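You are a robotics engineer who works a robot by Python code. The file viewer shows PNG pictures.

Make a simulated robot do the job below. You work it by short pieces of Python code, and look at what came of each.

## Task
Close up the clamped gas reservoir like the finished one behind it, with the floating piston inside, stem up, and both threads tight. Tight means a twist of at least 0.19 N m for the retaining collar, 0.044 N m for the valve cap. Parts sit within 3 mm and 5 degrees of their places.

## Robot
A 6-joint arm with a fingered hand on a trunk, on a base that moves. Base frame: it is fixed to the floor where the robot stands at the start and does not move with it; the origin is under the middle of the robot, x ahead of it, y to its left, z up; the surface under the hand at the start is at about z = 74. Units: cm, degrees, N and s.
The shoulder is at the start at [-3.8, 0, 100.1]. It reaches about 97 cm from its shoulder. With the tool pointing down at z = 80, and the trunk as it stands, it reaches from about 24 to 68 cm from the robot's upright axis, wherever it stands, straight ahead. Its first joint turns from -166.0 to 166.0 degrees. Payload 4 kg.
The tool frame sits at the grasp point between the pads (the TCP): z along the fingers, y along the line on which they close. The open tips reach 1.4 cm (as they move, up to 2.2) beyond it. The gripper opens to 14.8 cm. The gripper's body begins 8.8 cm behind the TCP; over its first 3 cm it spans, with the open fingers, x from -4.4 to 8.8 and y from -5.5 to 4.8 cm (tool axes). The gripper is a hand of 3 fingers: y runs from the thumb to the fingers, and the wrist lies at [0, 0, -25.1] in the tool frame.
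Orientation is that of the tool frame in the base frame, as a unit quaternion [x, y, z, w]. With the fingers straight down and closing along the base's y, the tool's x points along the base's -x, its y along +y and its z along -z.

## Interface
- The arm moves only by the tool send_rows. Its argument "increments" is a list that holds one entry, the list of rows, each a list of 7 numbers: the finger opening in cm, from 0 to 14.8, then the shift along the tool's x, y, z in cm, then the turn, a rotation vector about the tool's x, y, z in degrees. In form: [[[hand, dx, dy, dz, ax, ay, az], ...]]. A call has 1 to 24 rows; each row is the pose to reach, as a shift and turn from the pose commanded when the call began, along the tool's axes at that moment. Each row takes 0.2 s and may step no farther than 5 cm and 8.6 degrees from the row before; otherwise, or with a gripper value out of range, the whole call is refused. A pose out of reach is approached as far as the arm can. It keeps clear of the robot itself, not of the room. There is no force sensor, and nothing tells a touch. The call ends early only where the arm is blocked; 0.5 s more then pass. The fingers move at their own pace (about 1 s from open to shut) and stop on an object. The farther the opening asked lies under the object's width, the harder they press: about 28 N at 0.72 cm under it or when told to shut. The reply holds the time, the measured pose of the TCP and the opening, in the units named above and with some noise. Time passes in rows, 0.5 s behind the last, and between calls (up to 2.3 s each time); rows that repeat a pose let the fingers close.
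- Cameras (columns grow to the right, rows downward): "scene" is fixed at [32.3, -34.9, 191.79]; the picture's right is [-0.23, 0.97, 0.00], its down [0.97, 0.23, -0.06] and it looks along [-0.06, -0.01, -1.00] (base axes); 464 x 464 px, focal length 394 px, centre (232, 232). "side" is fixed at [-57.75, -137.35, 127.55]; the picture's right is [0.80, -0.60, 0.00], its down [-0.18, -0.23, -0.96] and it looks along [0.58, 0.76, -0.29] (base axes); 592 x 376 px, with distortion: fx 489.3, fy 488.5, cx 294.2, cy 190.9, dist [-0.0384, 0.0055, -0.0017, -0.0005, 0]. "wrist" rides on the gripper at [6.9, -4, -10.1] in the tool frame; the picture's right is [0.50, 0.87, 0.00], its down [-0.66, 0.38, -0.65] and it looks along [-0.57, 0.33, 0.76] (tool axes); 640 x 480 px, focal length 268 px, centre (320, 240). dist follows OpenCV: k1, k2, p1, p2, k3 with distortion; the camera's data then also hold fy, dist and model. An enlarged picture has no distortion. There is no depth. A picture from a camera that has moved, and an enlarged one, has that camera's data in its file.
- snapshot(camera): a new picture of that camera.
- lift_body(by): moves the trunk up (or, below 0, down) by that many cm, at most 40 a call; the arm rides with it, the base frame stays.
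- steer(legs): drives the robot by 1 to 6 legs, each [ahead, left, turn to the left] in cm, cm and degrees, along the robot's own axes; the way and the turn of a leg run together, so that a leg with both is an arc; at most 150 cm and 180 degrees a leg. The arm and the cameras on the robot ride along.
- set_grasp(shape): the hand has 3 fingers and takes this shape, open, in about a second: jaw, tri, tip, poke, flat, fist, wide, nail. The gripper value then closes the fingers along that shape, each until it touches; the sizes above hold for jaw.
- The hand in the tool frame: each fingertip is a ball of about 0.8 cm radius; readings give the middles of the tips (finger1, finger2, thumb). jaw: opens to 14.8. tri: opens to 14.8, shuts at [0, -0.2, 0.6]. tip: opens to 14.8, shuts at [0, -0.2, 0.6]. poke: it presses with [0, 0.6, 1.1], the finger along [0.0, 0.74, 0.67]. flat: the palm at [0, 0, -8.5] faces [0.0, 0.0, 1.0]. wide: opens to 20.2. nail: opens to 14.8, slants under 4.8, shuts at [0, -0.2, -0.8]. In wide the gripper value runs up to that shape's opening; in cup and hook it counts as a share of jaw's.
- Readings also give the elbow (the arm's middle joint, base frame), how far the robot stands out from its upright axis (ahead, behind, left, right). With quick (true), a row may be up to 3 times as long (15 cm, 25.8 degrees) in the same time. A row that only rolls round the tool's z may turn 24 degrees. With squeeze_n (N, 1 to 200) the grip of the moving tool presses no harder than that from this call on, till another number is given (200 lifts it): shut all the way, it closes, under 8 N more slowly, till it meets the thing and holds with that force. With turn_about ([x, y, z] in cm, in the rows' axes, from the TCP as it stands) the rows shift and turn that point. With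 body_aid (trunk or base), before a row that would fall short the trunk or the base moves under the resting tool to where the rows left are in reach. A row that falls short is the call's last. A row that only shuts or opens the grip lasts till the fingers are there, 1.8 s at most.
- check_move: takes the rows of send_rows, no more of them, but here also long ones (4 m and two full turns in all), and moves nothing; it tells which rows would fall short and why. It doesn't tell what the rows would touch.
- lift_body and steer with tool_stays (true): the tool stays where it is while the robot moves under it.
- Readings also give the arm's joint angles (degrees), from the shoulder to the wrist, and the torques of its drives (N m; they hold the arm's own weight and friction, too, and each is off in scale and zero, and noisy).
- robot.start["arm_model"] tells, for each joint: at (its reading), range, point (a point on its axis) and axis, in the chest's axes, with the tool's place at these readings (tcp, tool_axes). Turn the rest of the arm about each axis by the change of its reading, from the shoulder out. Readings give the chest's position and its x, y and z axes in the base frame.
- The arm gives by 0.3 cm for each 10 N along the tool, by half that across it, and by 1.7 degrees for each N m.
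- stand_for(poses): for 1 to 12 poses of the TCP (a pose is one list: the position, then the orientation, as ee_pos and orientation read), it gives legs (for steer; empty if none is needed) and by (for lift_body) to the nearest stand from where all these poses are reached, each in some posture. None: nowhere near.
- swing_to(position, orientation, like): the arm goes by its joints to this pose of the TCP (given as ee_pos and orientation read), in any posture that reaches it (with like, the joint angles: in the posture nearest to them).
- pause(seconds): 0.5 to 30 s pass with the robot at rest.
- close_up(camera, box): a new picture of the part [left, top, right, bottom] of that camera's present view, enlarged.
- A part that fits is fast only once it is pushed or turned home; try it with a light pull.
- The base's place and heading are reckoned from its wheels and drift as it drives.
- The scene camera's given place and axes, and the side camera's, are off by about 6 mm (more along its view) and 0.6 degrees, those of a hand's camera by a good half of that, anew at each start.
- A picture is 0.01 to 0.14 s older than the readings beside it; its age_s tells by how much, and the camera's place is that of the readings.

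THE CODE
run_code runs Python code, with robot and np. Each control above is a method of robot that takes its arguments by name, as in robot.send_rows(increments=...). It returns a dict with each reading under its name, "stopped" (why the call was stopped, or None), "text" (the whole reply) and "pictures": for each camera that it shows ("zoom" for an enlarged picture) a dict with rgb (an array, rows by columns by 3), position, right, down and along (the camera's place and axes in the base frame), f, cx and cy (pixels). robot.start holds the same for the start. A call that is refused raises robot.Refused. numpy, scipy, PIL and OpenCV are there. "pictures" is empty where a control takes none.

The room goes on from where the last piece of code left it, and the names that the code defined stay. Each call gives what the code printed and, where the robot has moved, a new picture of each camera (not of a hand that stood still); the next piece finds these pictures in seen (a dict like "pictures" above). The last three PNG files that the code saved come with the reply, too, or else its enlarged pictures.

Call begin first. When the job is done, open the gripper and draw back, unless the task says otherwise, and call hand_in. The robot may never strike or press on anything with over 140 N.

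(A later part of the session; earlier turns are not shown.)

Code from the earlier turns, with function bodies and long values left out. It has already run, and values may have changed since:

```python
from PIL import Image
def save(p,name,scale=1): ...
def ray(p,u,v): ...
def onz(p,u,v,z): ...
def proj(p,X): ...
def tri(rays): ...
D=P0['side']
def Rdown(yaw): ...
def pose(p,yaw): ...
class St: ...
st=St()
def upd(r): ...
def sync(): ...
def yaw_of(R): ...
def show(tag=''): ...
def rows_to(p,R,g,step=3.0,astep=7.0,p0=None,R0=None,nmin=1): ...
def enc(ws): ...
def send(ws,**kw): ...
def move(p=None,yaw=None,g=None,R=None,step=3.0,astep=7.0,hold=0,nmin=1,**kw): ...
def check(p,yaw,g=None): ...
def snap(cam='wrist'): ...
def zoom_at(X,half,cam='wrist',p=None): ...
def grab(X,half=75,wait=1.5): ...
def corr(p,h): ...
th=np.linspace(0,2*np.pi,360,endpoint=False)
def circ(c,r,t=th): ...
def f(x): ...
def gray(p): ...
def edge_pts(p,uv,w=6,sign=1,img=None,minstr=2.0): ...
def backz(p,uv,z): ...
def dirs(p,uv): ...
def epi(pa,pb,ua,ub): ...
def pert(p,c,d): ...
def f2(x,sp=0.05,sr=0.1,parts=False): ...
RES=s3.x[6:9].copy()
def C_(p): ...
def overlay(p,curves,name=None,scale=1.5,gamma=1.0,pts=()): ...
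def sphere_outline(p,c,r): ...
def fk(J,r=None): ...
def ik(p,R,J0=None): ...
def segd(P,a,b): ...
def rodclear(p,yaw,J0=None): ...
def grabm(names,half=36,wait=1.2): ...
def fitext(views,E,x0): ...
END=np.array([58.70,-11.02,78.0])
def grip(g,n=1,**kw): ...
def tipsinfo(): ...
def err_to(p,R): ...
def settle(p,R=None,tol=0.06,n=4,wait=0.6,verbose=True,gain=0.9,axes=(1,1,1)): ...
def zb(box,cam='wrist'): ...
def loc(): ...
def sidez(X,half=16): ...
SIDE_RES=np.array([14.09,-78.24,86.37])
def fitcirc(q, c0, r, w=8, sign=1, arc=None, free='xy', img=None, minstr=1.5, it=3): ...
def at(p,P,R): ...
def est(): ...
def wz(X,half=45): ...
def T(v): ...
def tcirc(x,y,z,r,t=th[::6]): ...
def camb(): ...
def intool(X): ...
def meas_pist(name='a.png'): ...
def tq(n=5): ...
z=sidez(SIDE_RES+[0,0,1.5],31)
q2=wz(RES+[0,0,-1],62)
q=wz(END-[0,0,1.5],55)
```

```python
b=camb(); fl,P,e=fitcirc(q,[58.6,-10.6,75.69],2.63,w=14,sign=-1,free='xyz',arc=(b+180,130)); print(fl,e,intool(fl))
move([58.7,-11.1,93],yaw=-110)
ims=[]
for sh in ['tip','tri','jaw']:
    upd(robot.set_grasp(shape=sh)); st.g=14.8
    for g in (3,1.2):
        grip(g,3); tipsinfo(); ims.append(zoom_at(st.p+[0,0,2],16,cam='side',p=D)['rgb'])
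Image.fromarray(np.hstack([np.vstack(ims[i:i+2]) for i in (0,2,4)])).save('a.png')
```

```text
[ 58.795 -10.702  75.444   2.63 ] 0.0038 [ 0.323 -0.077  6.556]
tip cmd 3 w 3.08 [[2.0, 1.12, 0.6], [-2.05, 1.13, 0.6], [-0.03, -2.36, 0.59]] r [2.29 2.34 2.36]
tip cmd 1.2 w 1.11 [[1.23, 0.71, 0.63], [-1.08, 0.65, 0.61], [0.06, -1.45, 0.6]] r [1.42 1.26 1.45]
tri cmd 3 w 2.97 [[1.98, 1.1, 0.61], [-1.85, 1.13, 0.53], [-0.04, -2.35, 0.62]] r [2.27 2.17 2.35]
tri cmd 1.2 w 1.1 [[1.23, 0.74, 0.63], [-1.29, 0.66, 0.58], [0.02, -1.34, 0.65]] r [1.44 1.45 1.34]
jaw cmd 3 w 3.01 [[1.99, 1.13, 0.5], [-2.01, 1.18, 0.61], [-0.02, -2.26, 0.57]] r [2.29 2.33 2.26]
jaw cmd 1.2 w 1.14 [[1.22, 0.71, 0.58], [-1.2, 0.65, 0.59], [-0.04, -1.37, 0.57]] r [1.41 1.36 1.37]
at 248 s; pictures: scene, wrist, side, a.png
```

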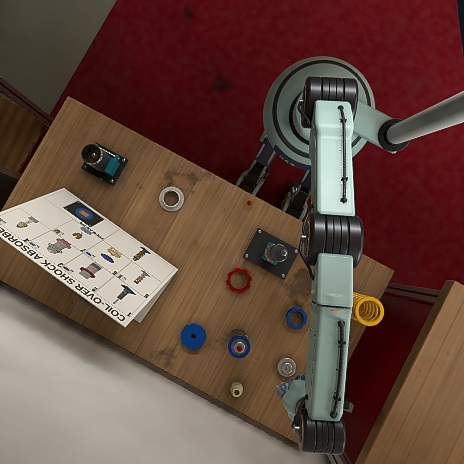

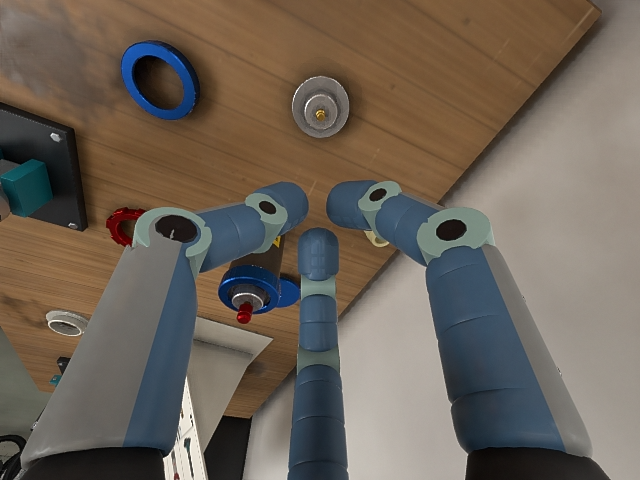

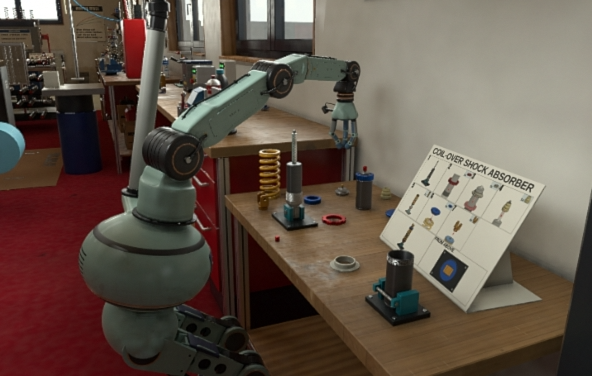

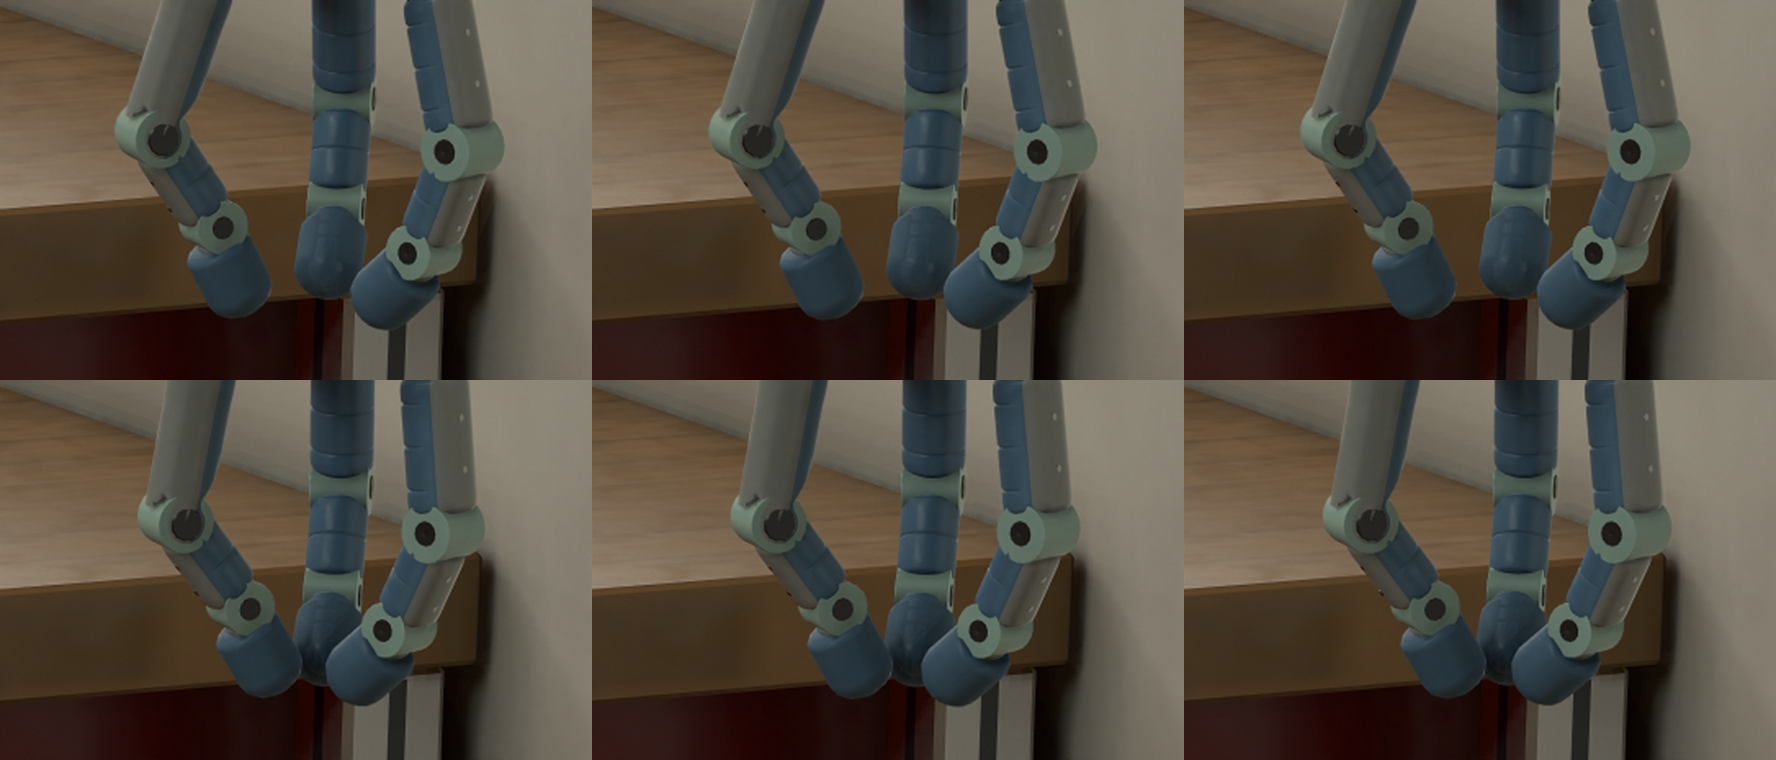

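```python
grip(4.2,2); move([58.75,-10.9,84],yaw=-120,step=2); move([58.75,-10.9,79.3],step=1); st.off=np.zeros(3); upd(robot.pause(seconds=0.8)); show()
def meas_end(z0,name='a.png',c0=None,w=14):
    c0=np.r_[T([0,0,0])[:2],z0] if c0 is None else c0
    q=wz(c0+[0,0,0.7],66); b=camb()
    fl,P,e=fitcirc(q,c0,2.63,w=w,sign=-1,free='xy',arc=(b,60)); fl2,P2,e2=fitcirc(q,fl[:3],2.63,w=4,sign=-1,free='xyz',arc=(b,75))
    print('flange',fl,e,'tool',intool(fl),'free z',fl2,e2,intool(fl2))
    overlay(q,[circ(fl[:3],2.63,th[::6]),circ(fl[:3]+[0,0,1.05],1.48,th[::8]),circ(fl[:3]+[0,0,2.3],0.38,th[::20])],name,scale=2,pts=P); return fl
fl=meas_end(75.6)
print(tq(3))
```

```text
p [ 58.66 -10.71  79.25] yaw -119.9 tilt [ 0.214 -0.141] d [-0.09  0.19 -0.05] g 4.13 J [-23.2, 52.3, 0.0, 49.5, -5.0, 67.6, 40.3] T [-1.27, -27.49, -0.2, -6.59, 0.0, 0.01, -0.01] stop None
flange [ 58.777 -11.037  75.6     2.63 ] 0.0197 tool [-0.105  0.092  3.7  ] free z [ 58.815 -11.099  75.333   2.63 ] 0.0044 [-0.14   0.156  3.967]
[ -1.317 -27.45   -0.217  -6.55    0.017   0.013   0.027]
at 254 s; pictures: scene, wrist, side, a.png
```

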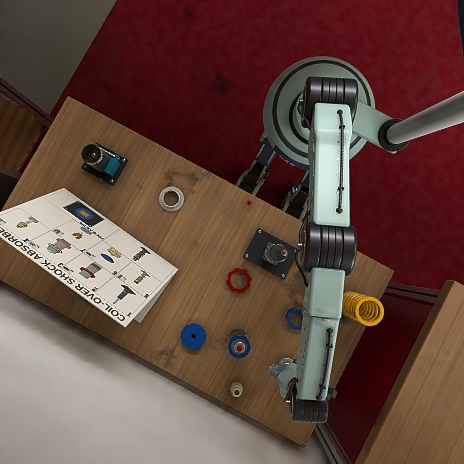

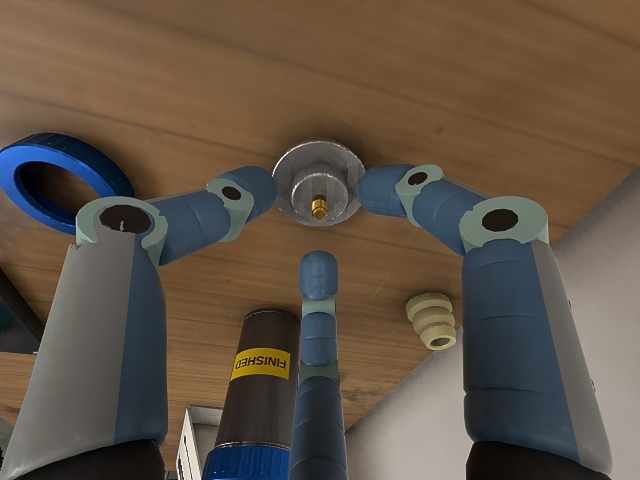

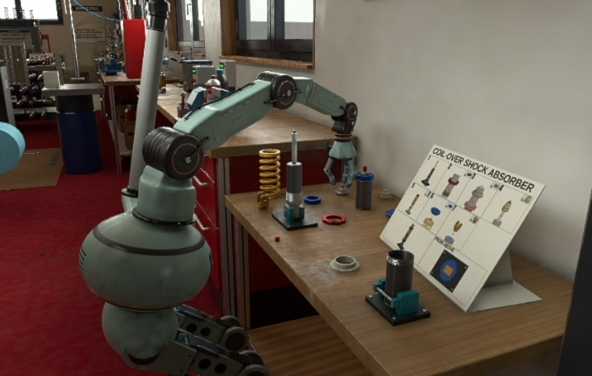

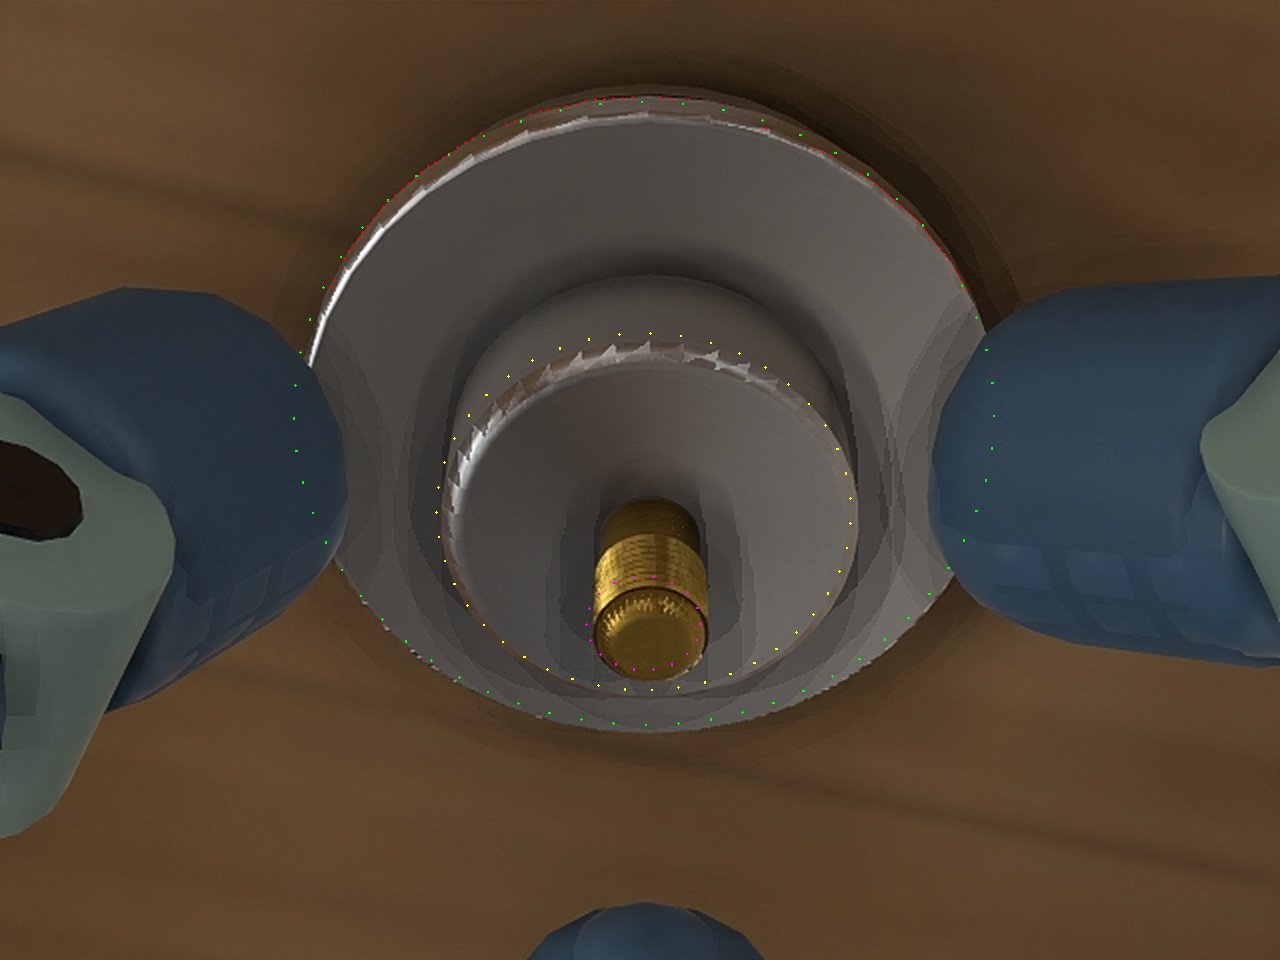

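```python
move([58.8,-11.1,78.6],g=3.7,step=0.3); t0=tq(4); print(t0)
for z in [77.7,77.45,77.3,77.15,77.0,76.85]:
    move([58.8,-11.1,z],step=0.2); t=tq(3); print(z,t-t0,st.p-st.cp,np.array(st.r['fingertips'])[:,2])
    if (t-t0)[1]>0.9: break
q=wz(T([0,0,0.8]),66); overlay(q,[tcirc(0,0,1.4,2.63),tcirc(0,0,0.35,1.48)],'a.png',scale=1.5)
z=zoom_at([59.4,-11.4,77],16,cam='side',p=D); save(z,'b.png',2)
```

```text
[ -1.243 -27.43   -0.222  -6.475   0.015   0.01    0.033]
77.7 [-0.021 -0.033  0.022  0.002 -0.002 -0.003  0.001] [-0.12  0.1  -0.03] [0.58 0.55 0.58]
77.45 [ 0.013 -0.063  0.003 -0.055  0.008 -0.003  0.001] [0.09 0.07 0.07] [0.58 0.55 0.58]
77.3 [-0.047 -0.107 -0.074 -0.042  0.015  0.007  0.001] [-0.03  0.21 -0.01] [0.58 0.55 0.58]
77.15 [-0.044 -0.113  0.006  0.068  0.002  0.01  -0.009] [0.14 0.13 0.  ] [0.58 0.55 0.58]
77.0 [ 0.049  0.08  -0.064  0.035  0.005  0.013 -0.009] [-0.12 -0.04  0.  ] [0.58 0.55 0.58]
76.85 [-0.054  1.363 -0.021  0.825  0.025  0.07  -0.013] [-0.13 -0.06  0.1 ] [0.48 0.55 0.58]
at 270 s; pictures: scene, wrist, side, a.png, b.png
```

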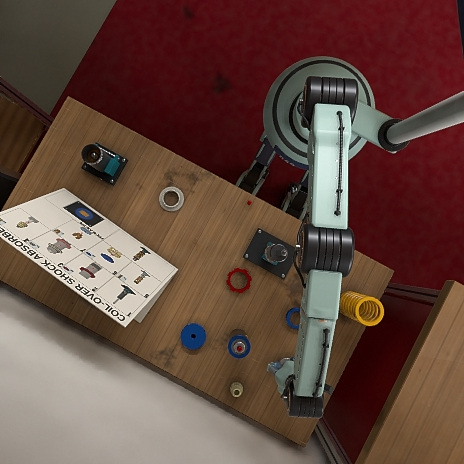

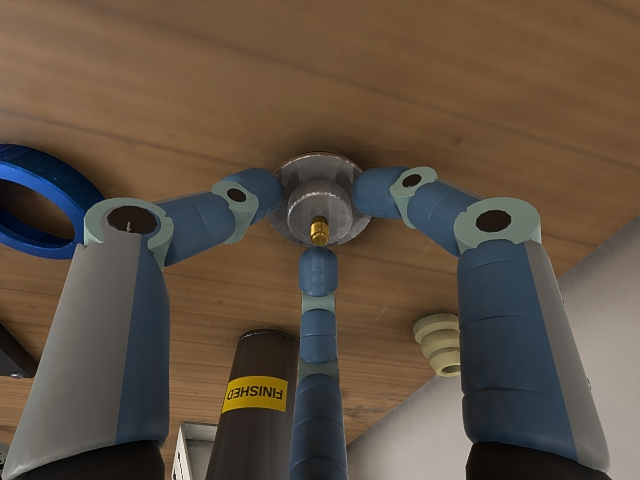

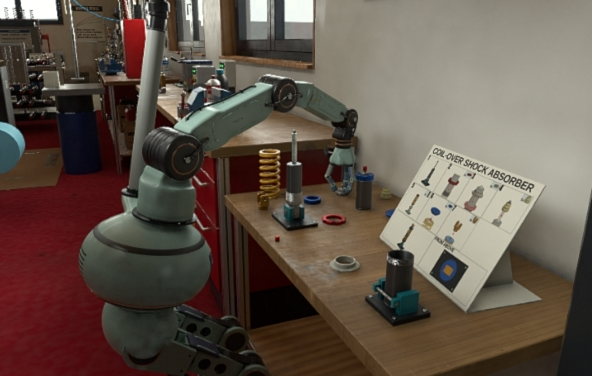

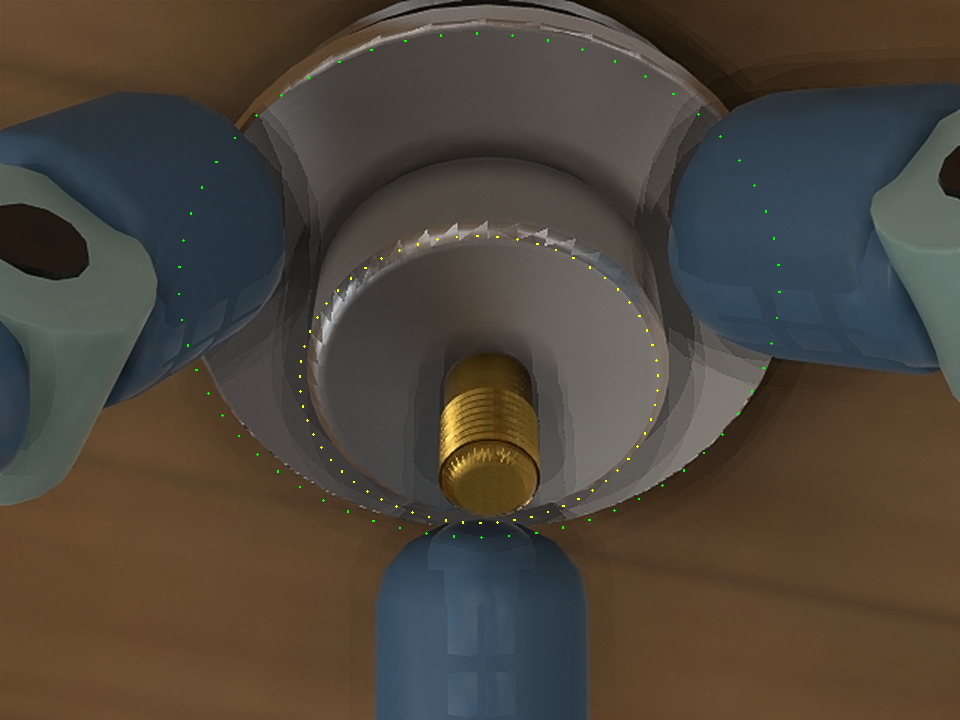

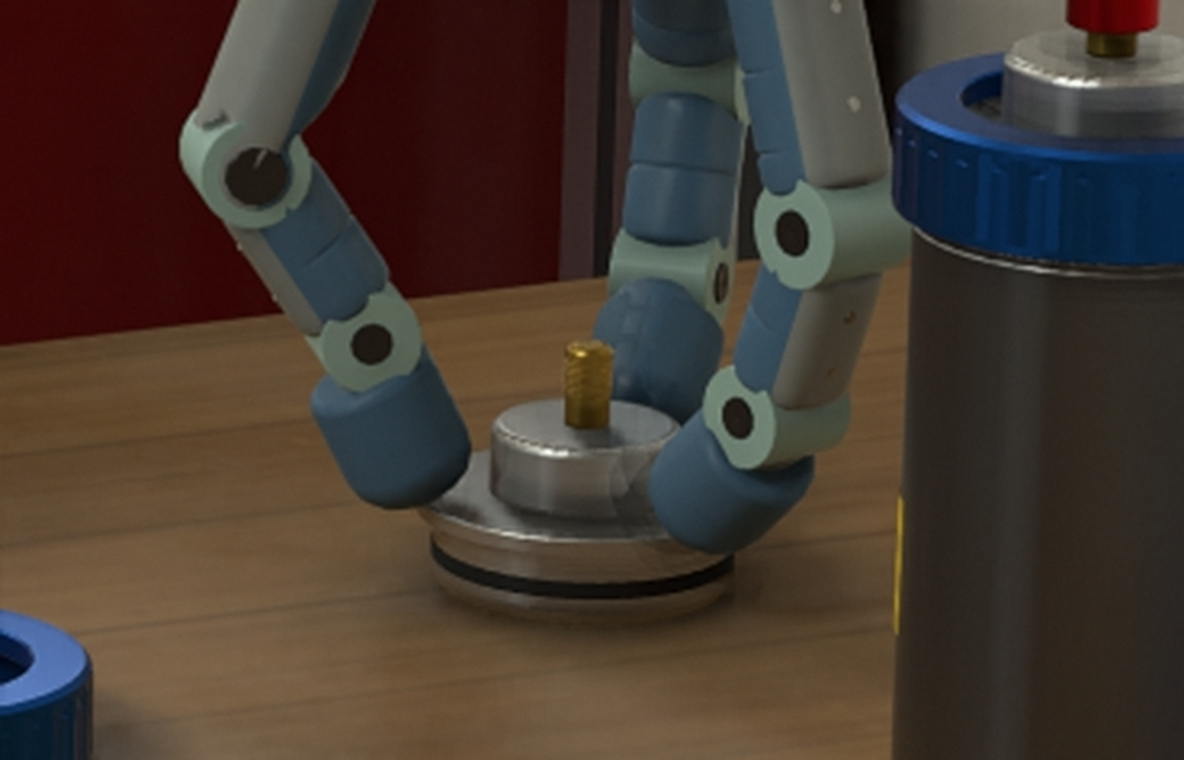

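```python
move([58.8,-11.1,77.0],step=0.2); grip(0,1,squeeze_n=7); grip(0,3); tipsinfo(); grip(0,3,squeeze_n=14); tipsinfo(); print(tq(2)-t0)
move(st.cp+[0,0,1.5],step=0.3); move(st.cp+[0,0,3],step=1); upd(robot.pause(seconds=0.6)); show(); tipsinfo()
q=wz(T([0,0,1.0]),72); overlay(q,[tcirc(0,0,1.45,2.63),tcirc(0,0,0.4,1.48)],'a.png',scale=1.5)
z=zoom_at([59.4,-11.4,81],16,cam='side',p=D); save(z,'b.png',2)
```

```text
jaw cmd 0 w 2.64 [[1.9, 1.04, 0.59], [-1.66, 1.06, 0.56], [0.01, -1.94, 0.61]] r [2.17 1.97 1.94]
jaw cmd 0 w 2.61 [[1.8, 0.98, 0.48], [-1.66, 1.06, 0.56], [0.01, -1.94, 0.61]] r [2.05 1.97 1.94]
[ 0.048  0.195 -0.043  0.145 -0.04  -0.025 -0.007]
 p [ 58.69 -11.    81.69] yaw -119.8 tilt [ 0.371 -0.183] d [-0.11  0.1   0.19] g 2.66 J [-23.1, 50.6, 0.0, 48.9, -4.9, 69.9, 40.0] T [-1.33, -27.77, -0.27, -6.88, 0.03, 0.01, 0.03] stop None
jaw cmd 0 w 2.66 [[1.93, 0.93, 0.49], [-1.62, 0.85, 0.36], [0.01, -1.94, 0.61]] r [2.14 1.83 1.94]
at 278 s; pictures: scene, wrist, side, a.png, b.png
```

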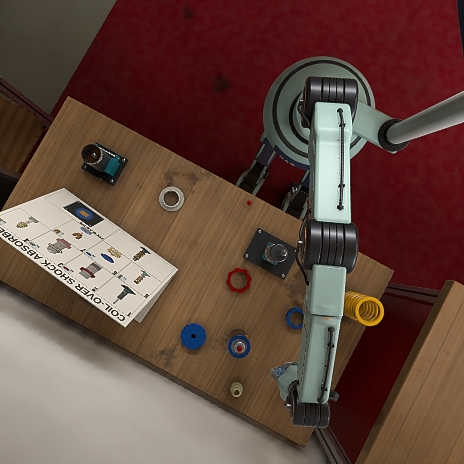

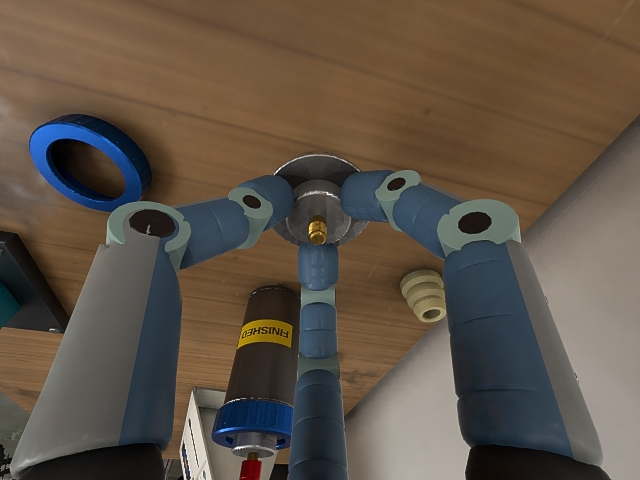

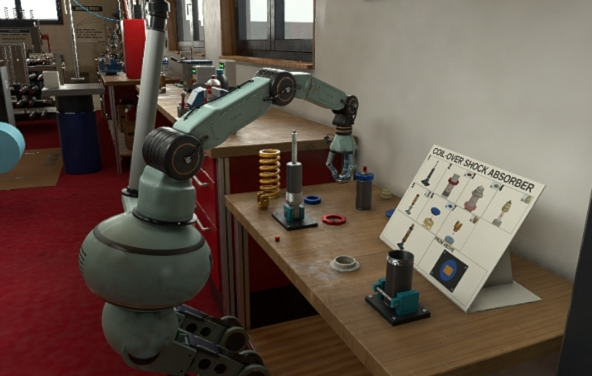

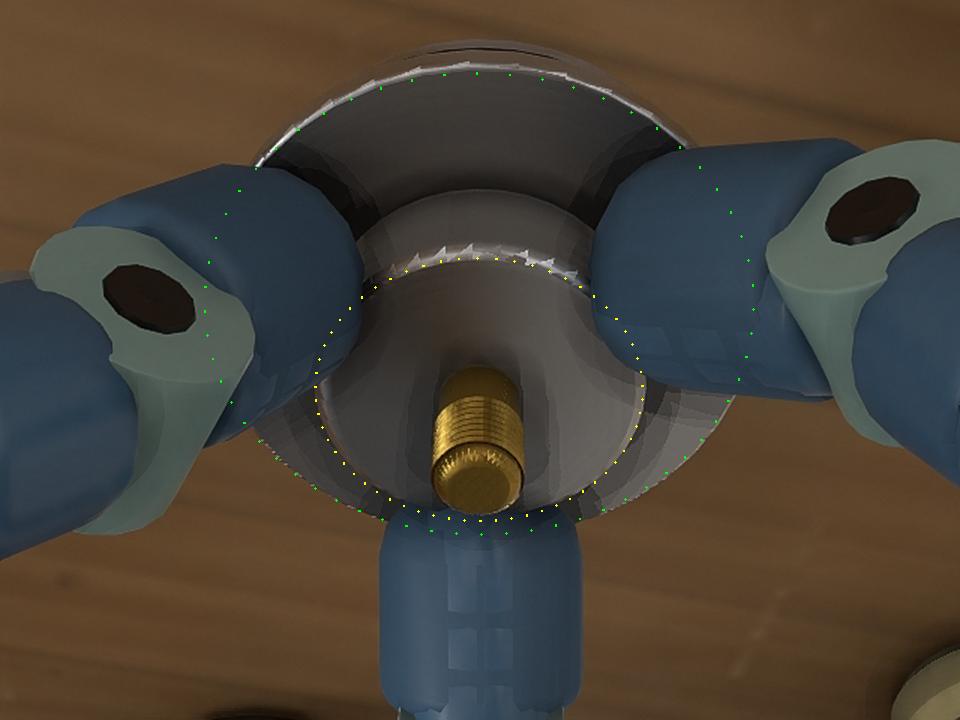

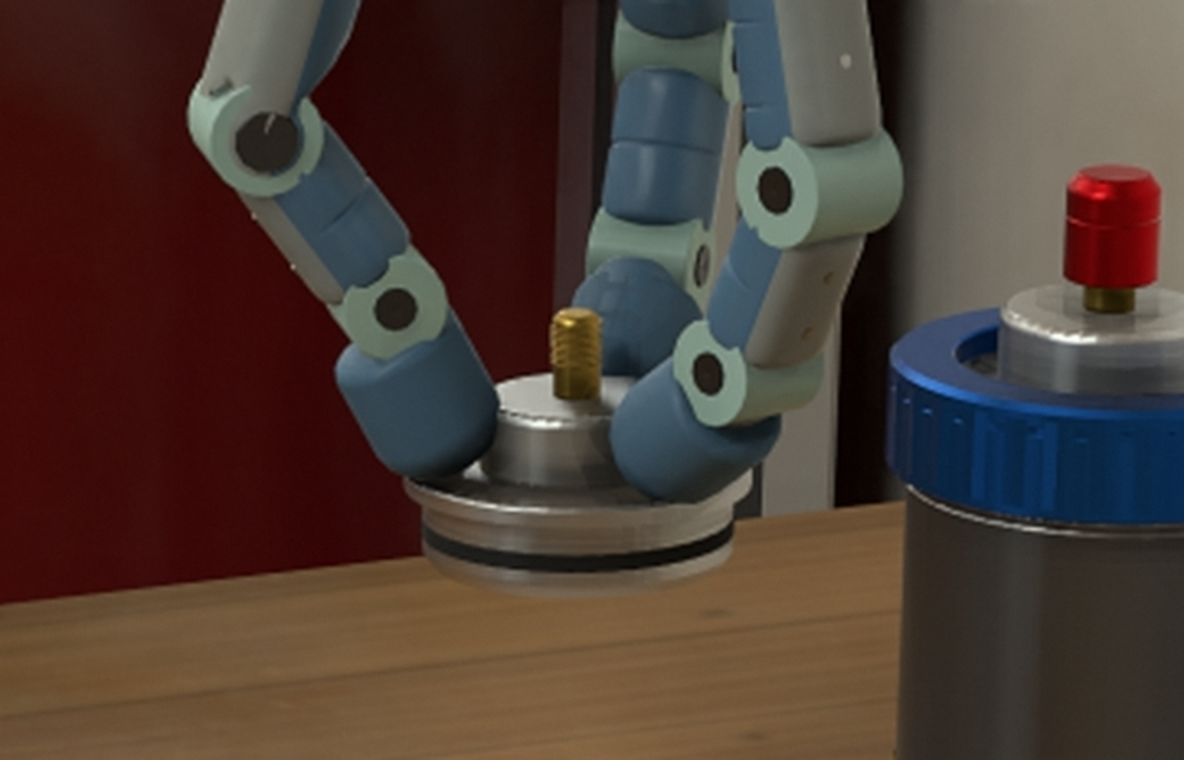

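```python
move([57,-12,94],step=2); move([50,-15,109],step=2.5); move([30,-50,110],yaw=-100,step=2.5); move([13.5,-77.45,107],yaw=-80,step=2.5); move([13.5,-77.45,93],step=2); move([13.5,-77.45,90.2],step=0.7); st.off=np.array([0.09,-0.02,0.0]); upd(robot.pause(seconds=1)); show(); tipsinfo()
def meas_e(name='a.png'):
    q=wz(RES+[0,0,0.8],72); b=camb()
    rim,P1,e1=fitcirc(q,RES,2.452,w=10,arc=(b,50))
    print('rim',rim,e1,len(P1),'tool',intool(rim))
    overlay(q,[circ(rim[:3],rim[3],th[::4]),tcirc(0,0,1.45,2.63),tcirc(0,0,0.4,1.48)],name,scale=2,pts=P1); return rim
rim=meas_e()
z=sidez(SIDE_RES+[0,0,1.5],31); save(z,'b.png',2.5)
```

```text
p [ 13.45 -77.49  90.25] yaw -80.2 tilt [-0.074 -0.088] d [-0.05 -0.04  0.05] g 2.64 J [56.8, 35.8, 0.0, 70.7, 10.2, 67.5, -84.5] T [3.85, -23.82, -0.11, -6.77, -0.03, 0.03, 0.01] stop None
jaw cmd 0 w 2.64 [[1.8, 0.87, 0.53], [-1.71, 0.94, 0.42], [0.01, -2.01, 0.55]] r [2.   1.95 2.01]
rim [ 13.541 -77.393  86.619   2.452] 0.0066 80 tool [ 0.084 -0.035  3.581]
at 293 s; pictures: scene, wrist, side, a.png, b.png
```

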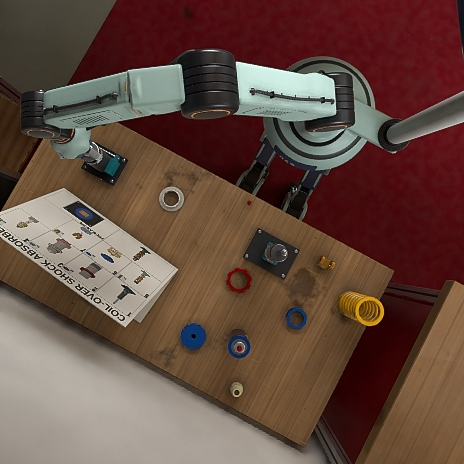

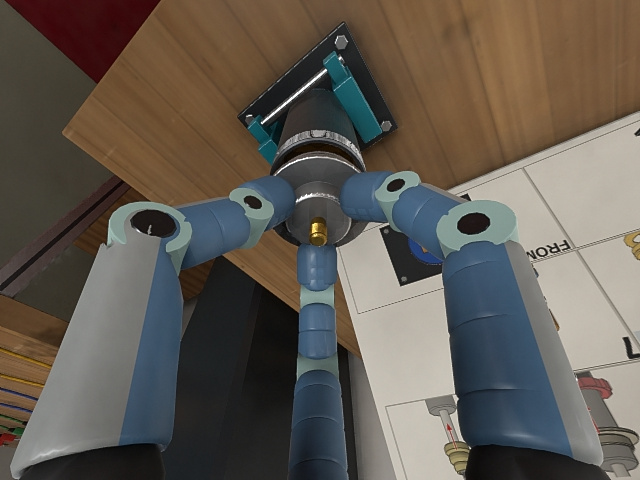

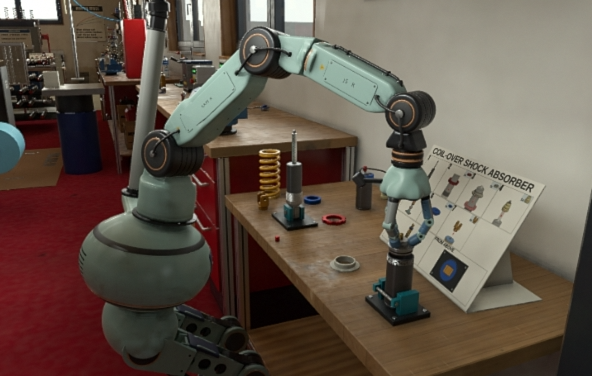

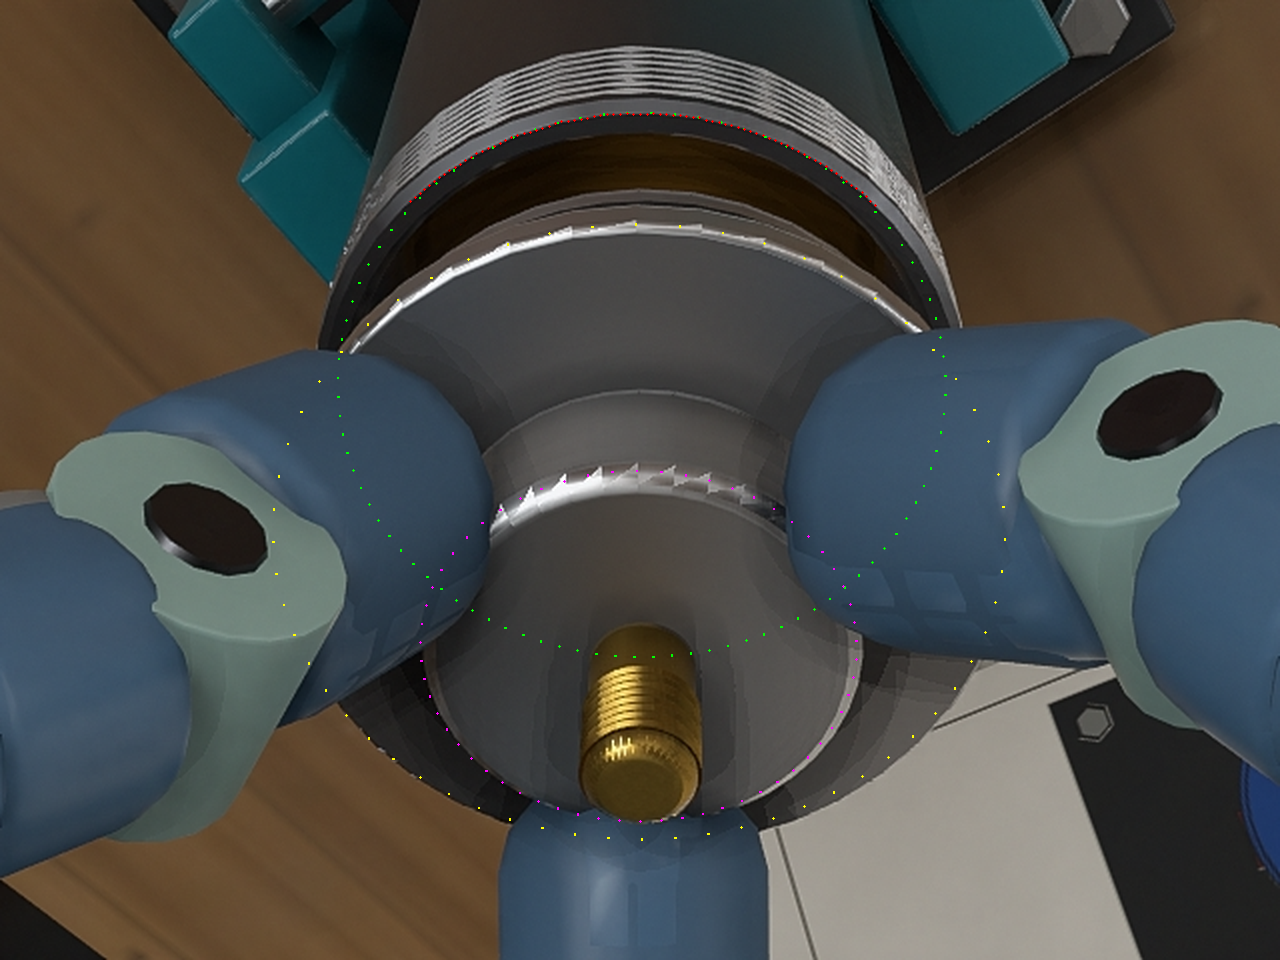

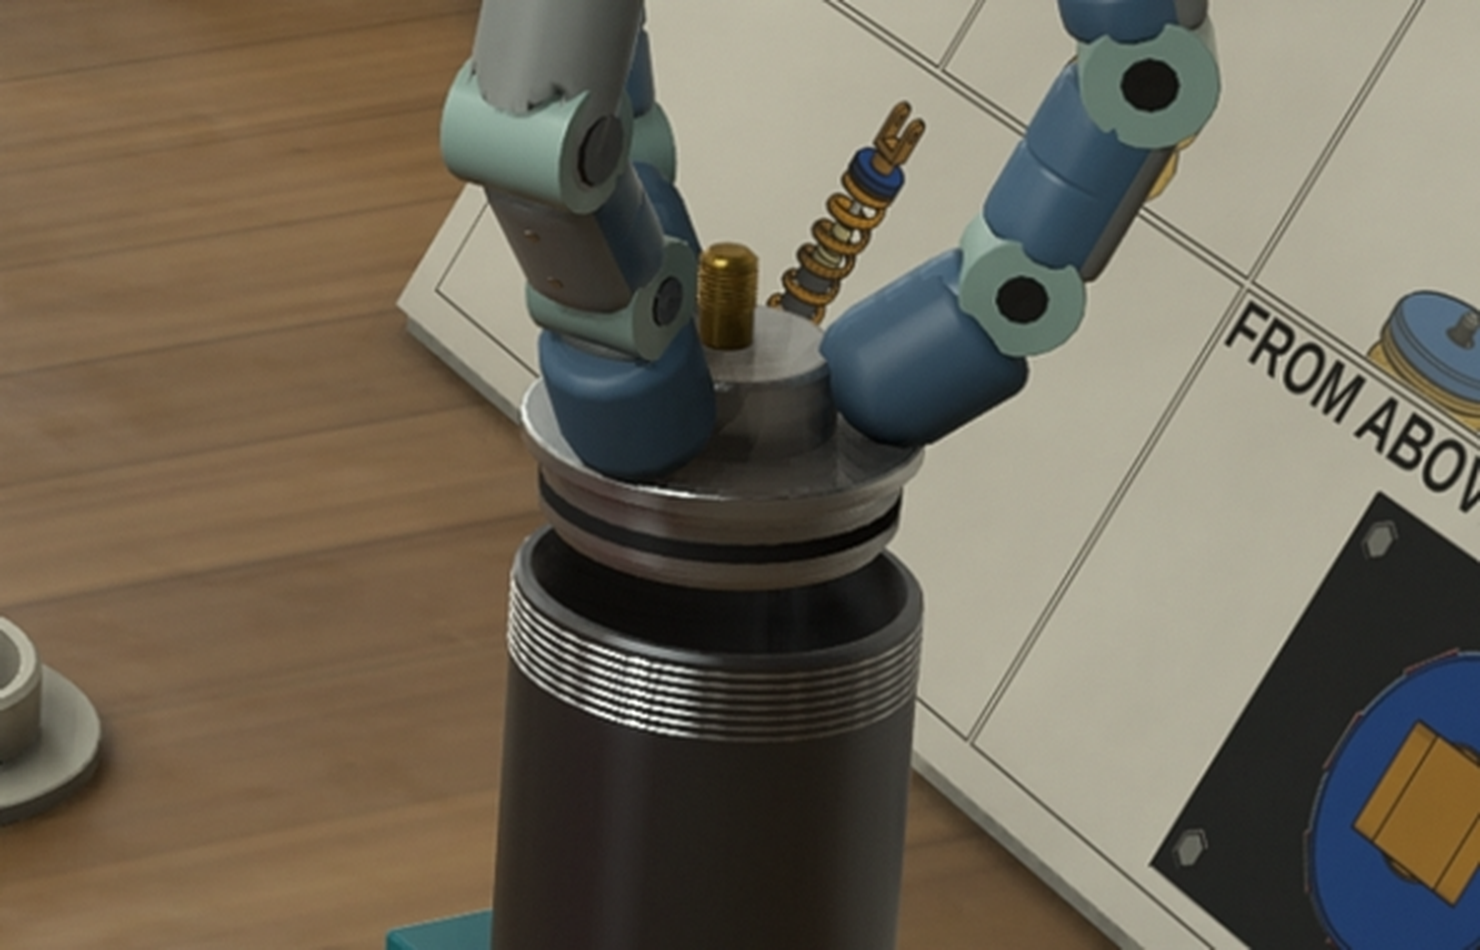

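```python
t0=tq(4); print(t0)
for z in [89.5,89.1,88.8,88.55,88.4,88.25,88.1,87.95]:
    move([st.cp[0],st.cp[1],z],step=0.12); t=tq(3); print(z,t-t0,st.p-st.cp,st.r['grip_width'])
    if (t-t0)[1]>2.5: break
q=wz(RES+[0,0,0.8],72); overlay(q,[circ(RES,2.452,th[::4]),tcirc(0,0,1.45,2.63),tcirc(0,0,0.4,1.48)],'a.png',scale=1.5)
z=sidez(SIDE_RES+[0,0,1.5],31); save(z,'b.png',2.5)
```

```text
[  3.905 -23.837  -0.21   -6.725  -0.042   0.038   0.022]
89.5 [0.002 0.008 0.013 0.035 0.012 0.002 0.001] [ 0.13 -0.14  0.  ] 2.57
89.1 [-0.025 -0.206 -0.033  0.102  0.002 -0.014  0.004] [ 0.01 -0.02  0.11] 2.6
88.8 [ 0.328 -0.319  0.02  -0.375 -0.021 -0.331  0.001] [ 0.11 -0.04 -0.03] 2.6
88.55 [ 0.008 -0.246  0.01  -0.012  0.046 -0.058  0.011] [ 0.04 -0.05  0.07] 2.61
88.4 [-0.035 -0.279 -0.017 -0.098  0.022 -0.054 -0.006] [ 0.09 -0.1  -0.04] 2.61
88.25 [-0.972  0.307  0.067  0.632  0.309  0.269 -0.002] [ 0.17  0.02 -0.02] 2.57
88.1 [-0.565  1.541  0.003  1.292  0.199  0.192 -0.002] [0.07 0.04 0.05] 2.58
87.95 [-1.225  3.314 -0.053  2.322  0.332  0.319 -0.006] [0.04 0.01 0.19] 2.61
at 316 s; pictures: scene, wrist, side, a.png, b.png
```

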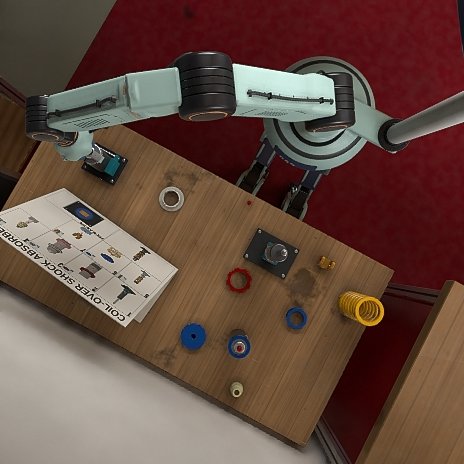

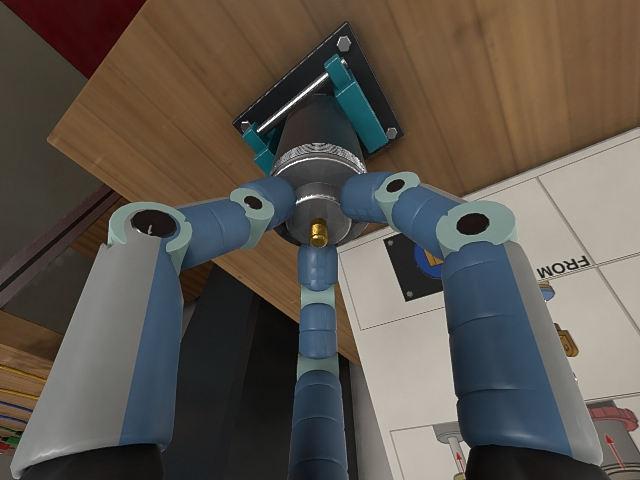

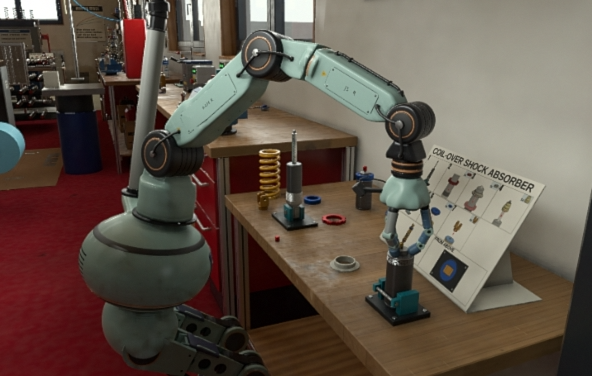

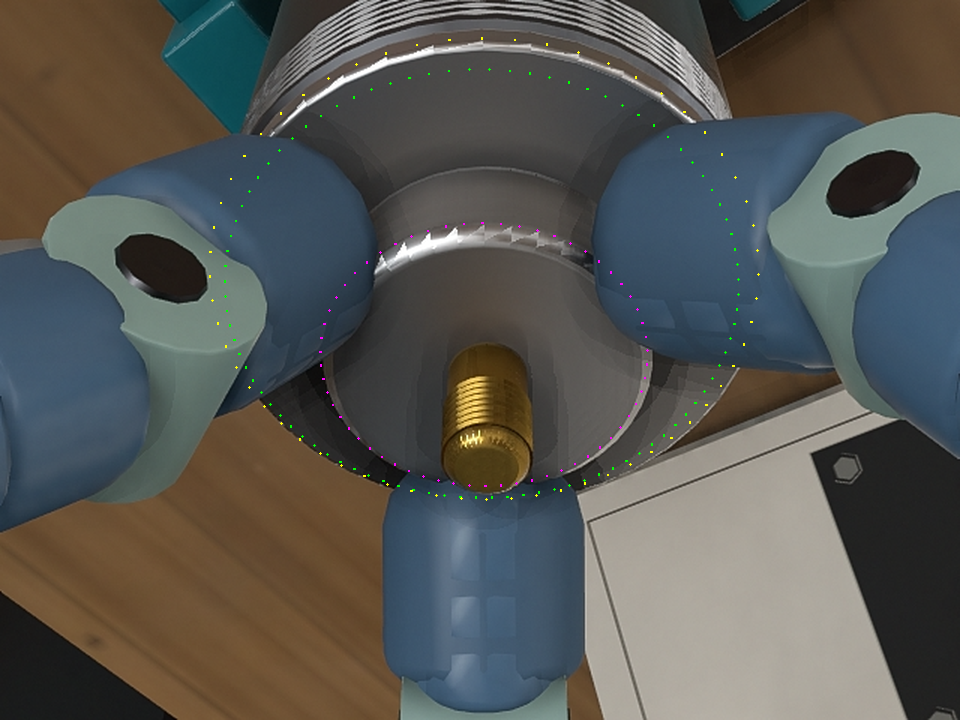

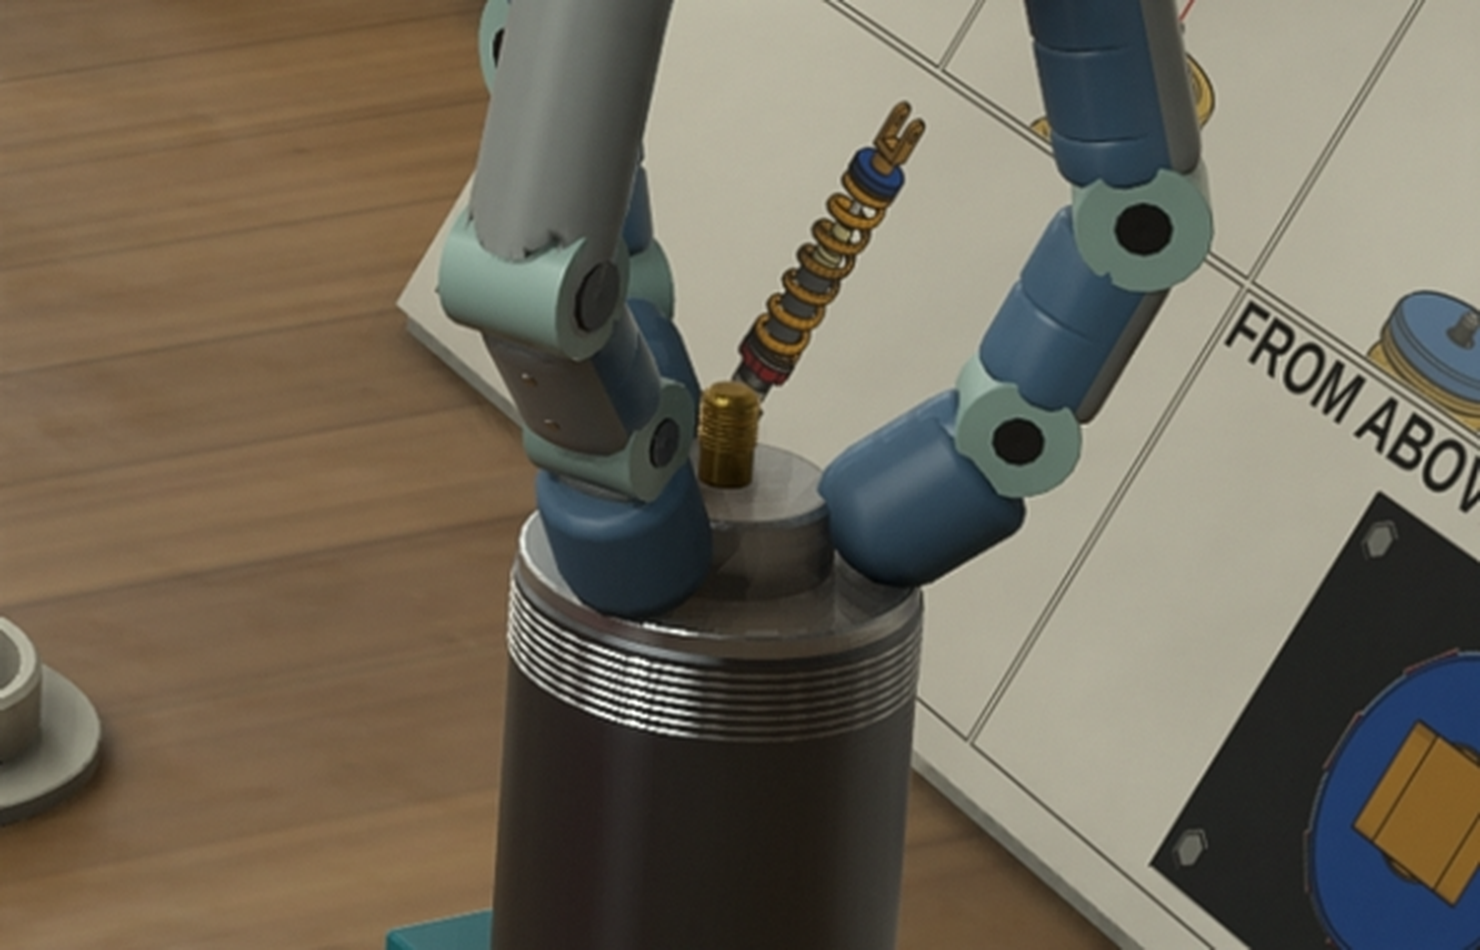

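```python
move([st.cp[0],st.cp[1],88.25],step=0.15); grip(3.6,3); move(st.cp+[0,0,0.5],g=4.2,step=0.25); move(st.cp+[0,0,5],step=1.2); grip(8,2); upd(robot.pause(seconds=0.6)); show()
q=wz(RES+[0,0,0.8],55); overlay(q,[circ(RES+[0,0,0.3],2.63,th[::4]),circ(RES+[0,0,1.35],1.48,th[::8]),circ(RES+[0,0,2.6],0.38,th[::20])],'a.png',scale=1.5)
z=sidez(SIDE_RES+[0,0,1.5],31); save(z,'b.png',2.5); side_end=z
```

```text
p [ 13.61 -77.44  93.69] yaw -80.2 tilt [-0.074 -0.088] d [ 0.11  0.01 -0.06] g 7.88 J [57.4, 34.3, 0.0, 67.7, 9.9, 72.1, -84.2] T [3.74, -22.73, -0.09, -6.63, -0.05, 0.05, 0.02] stop None
at 322 s; pictures: scene, wrist, side, a.png, b.png
```

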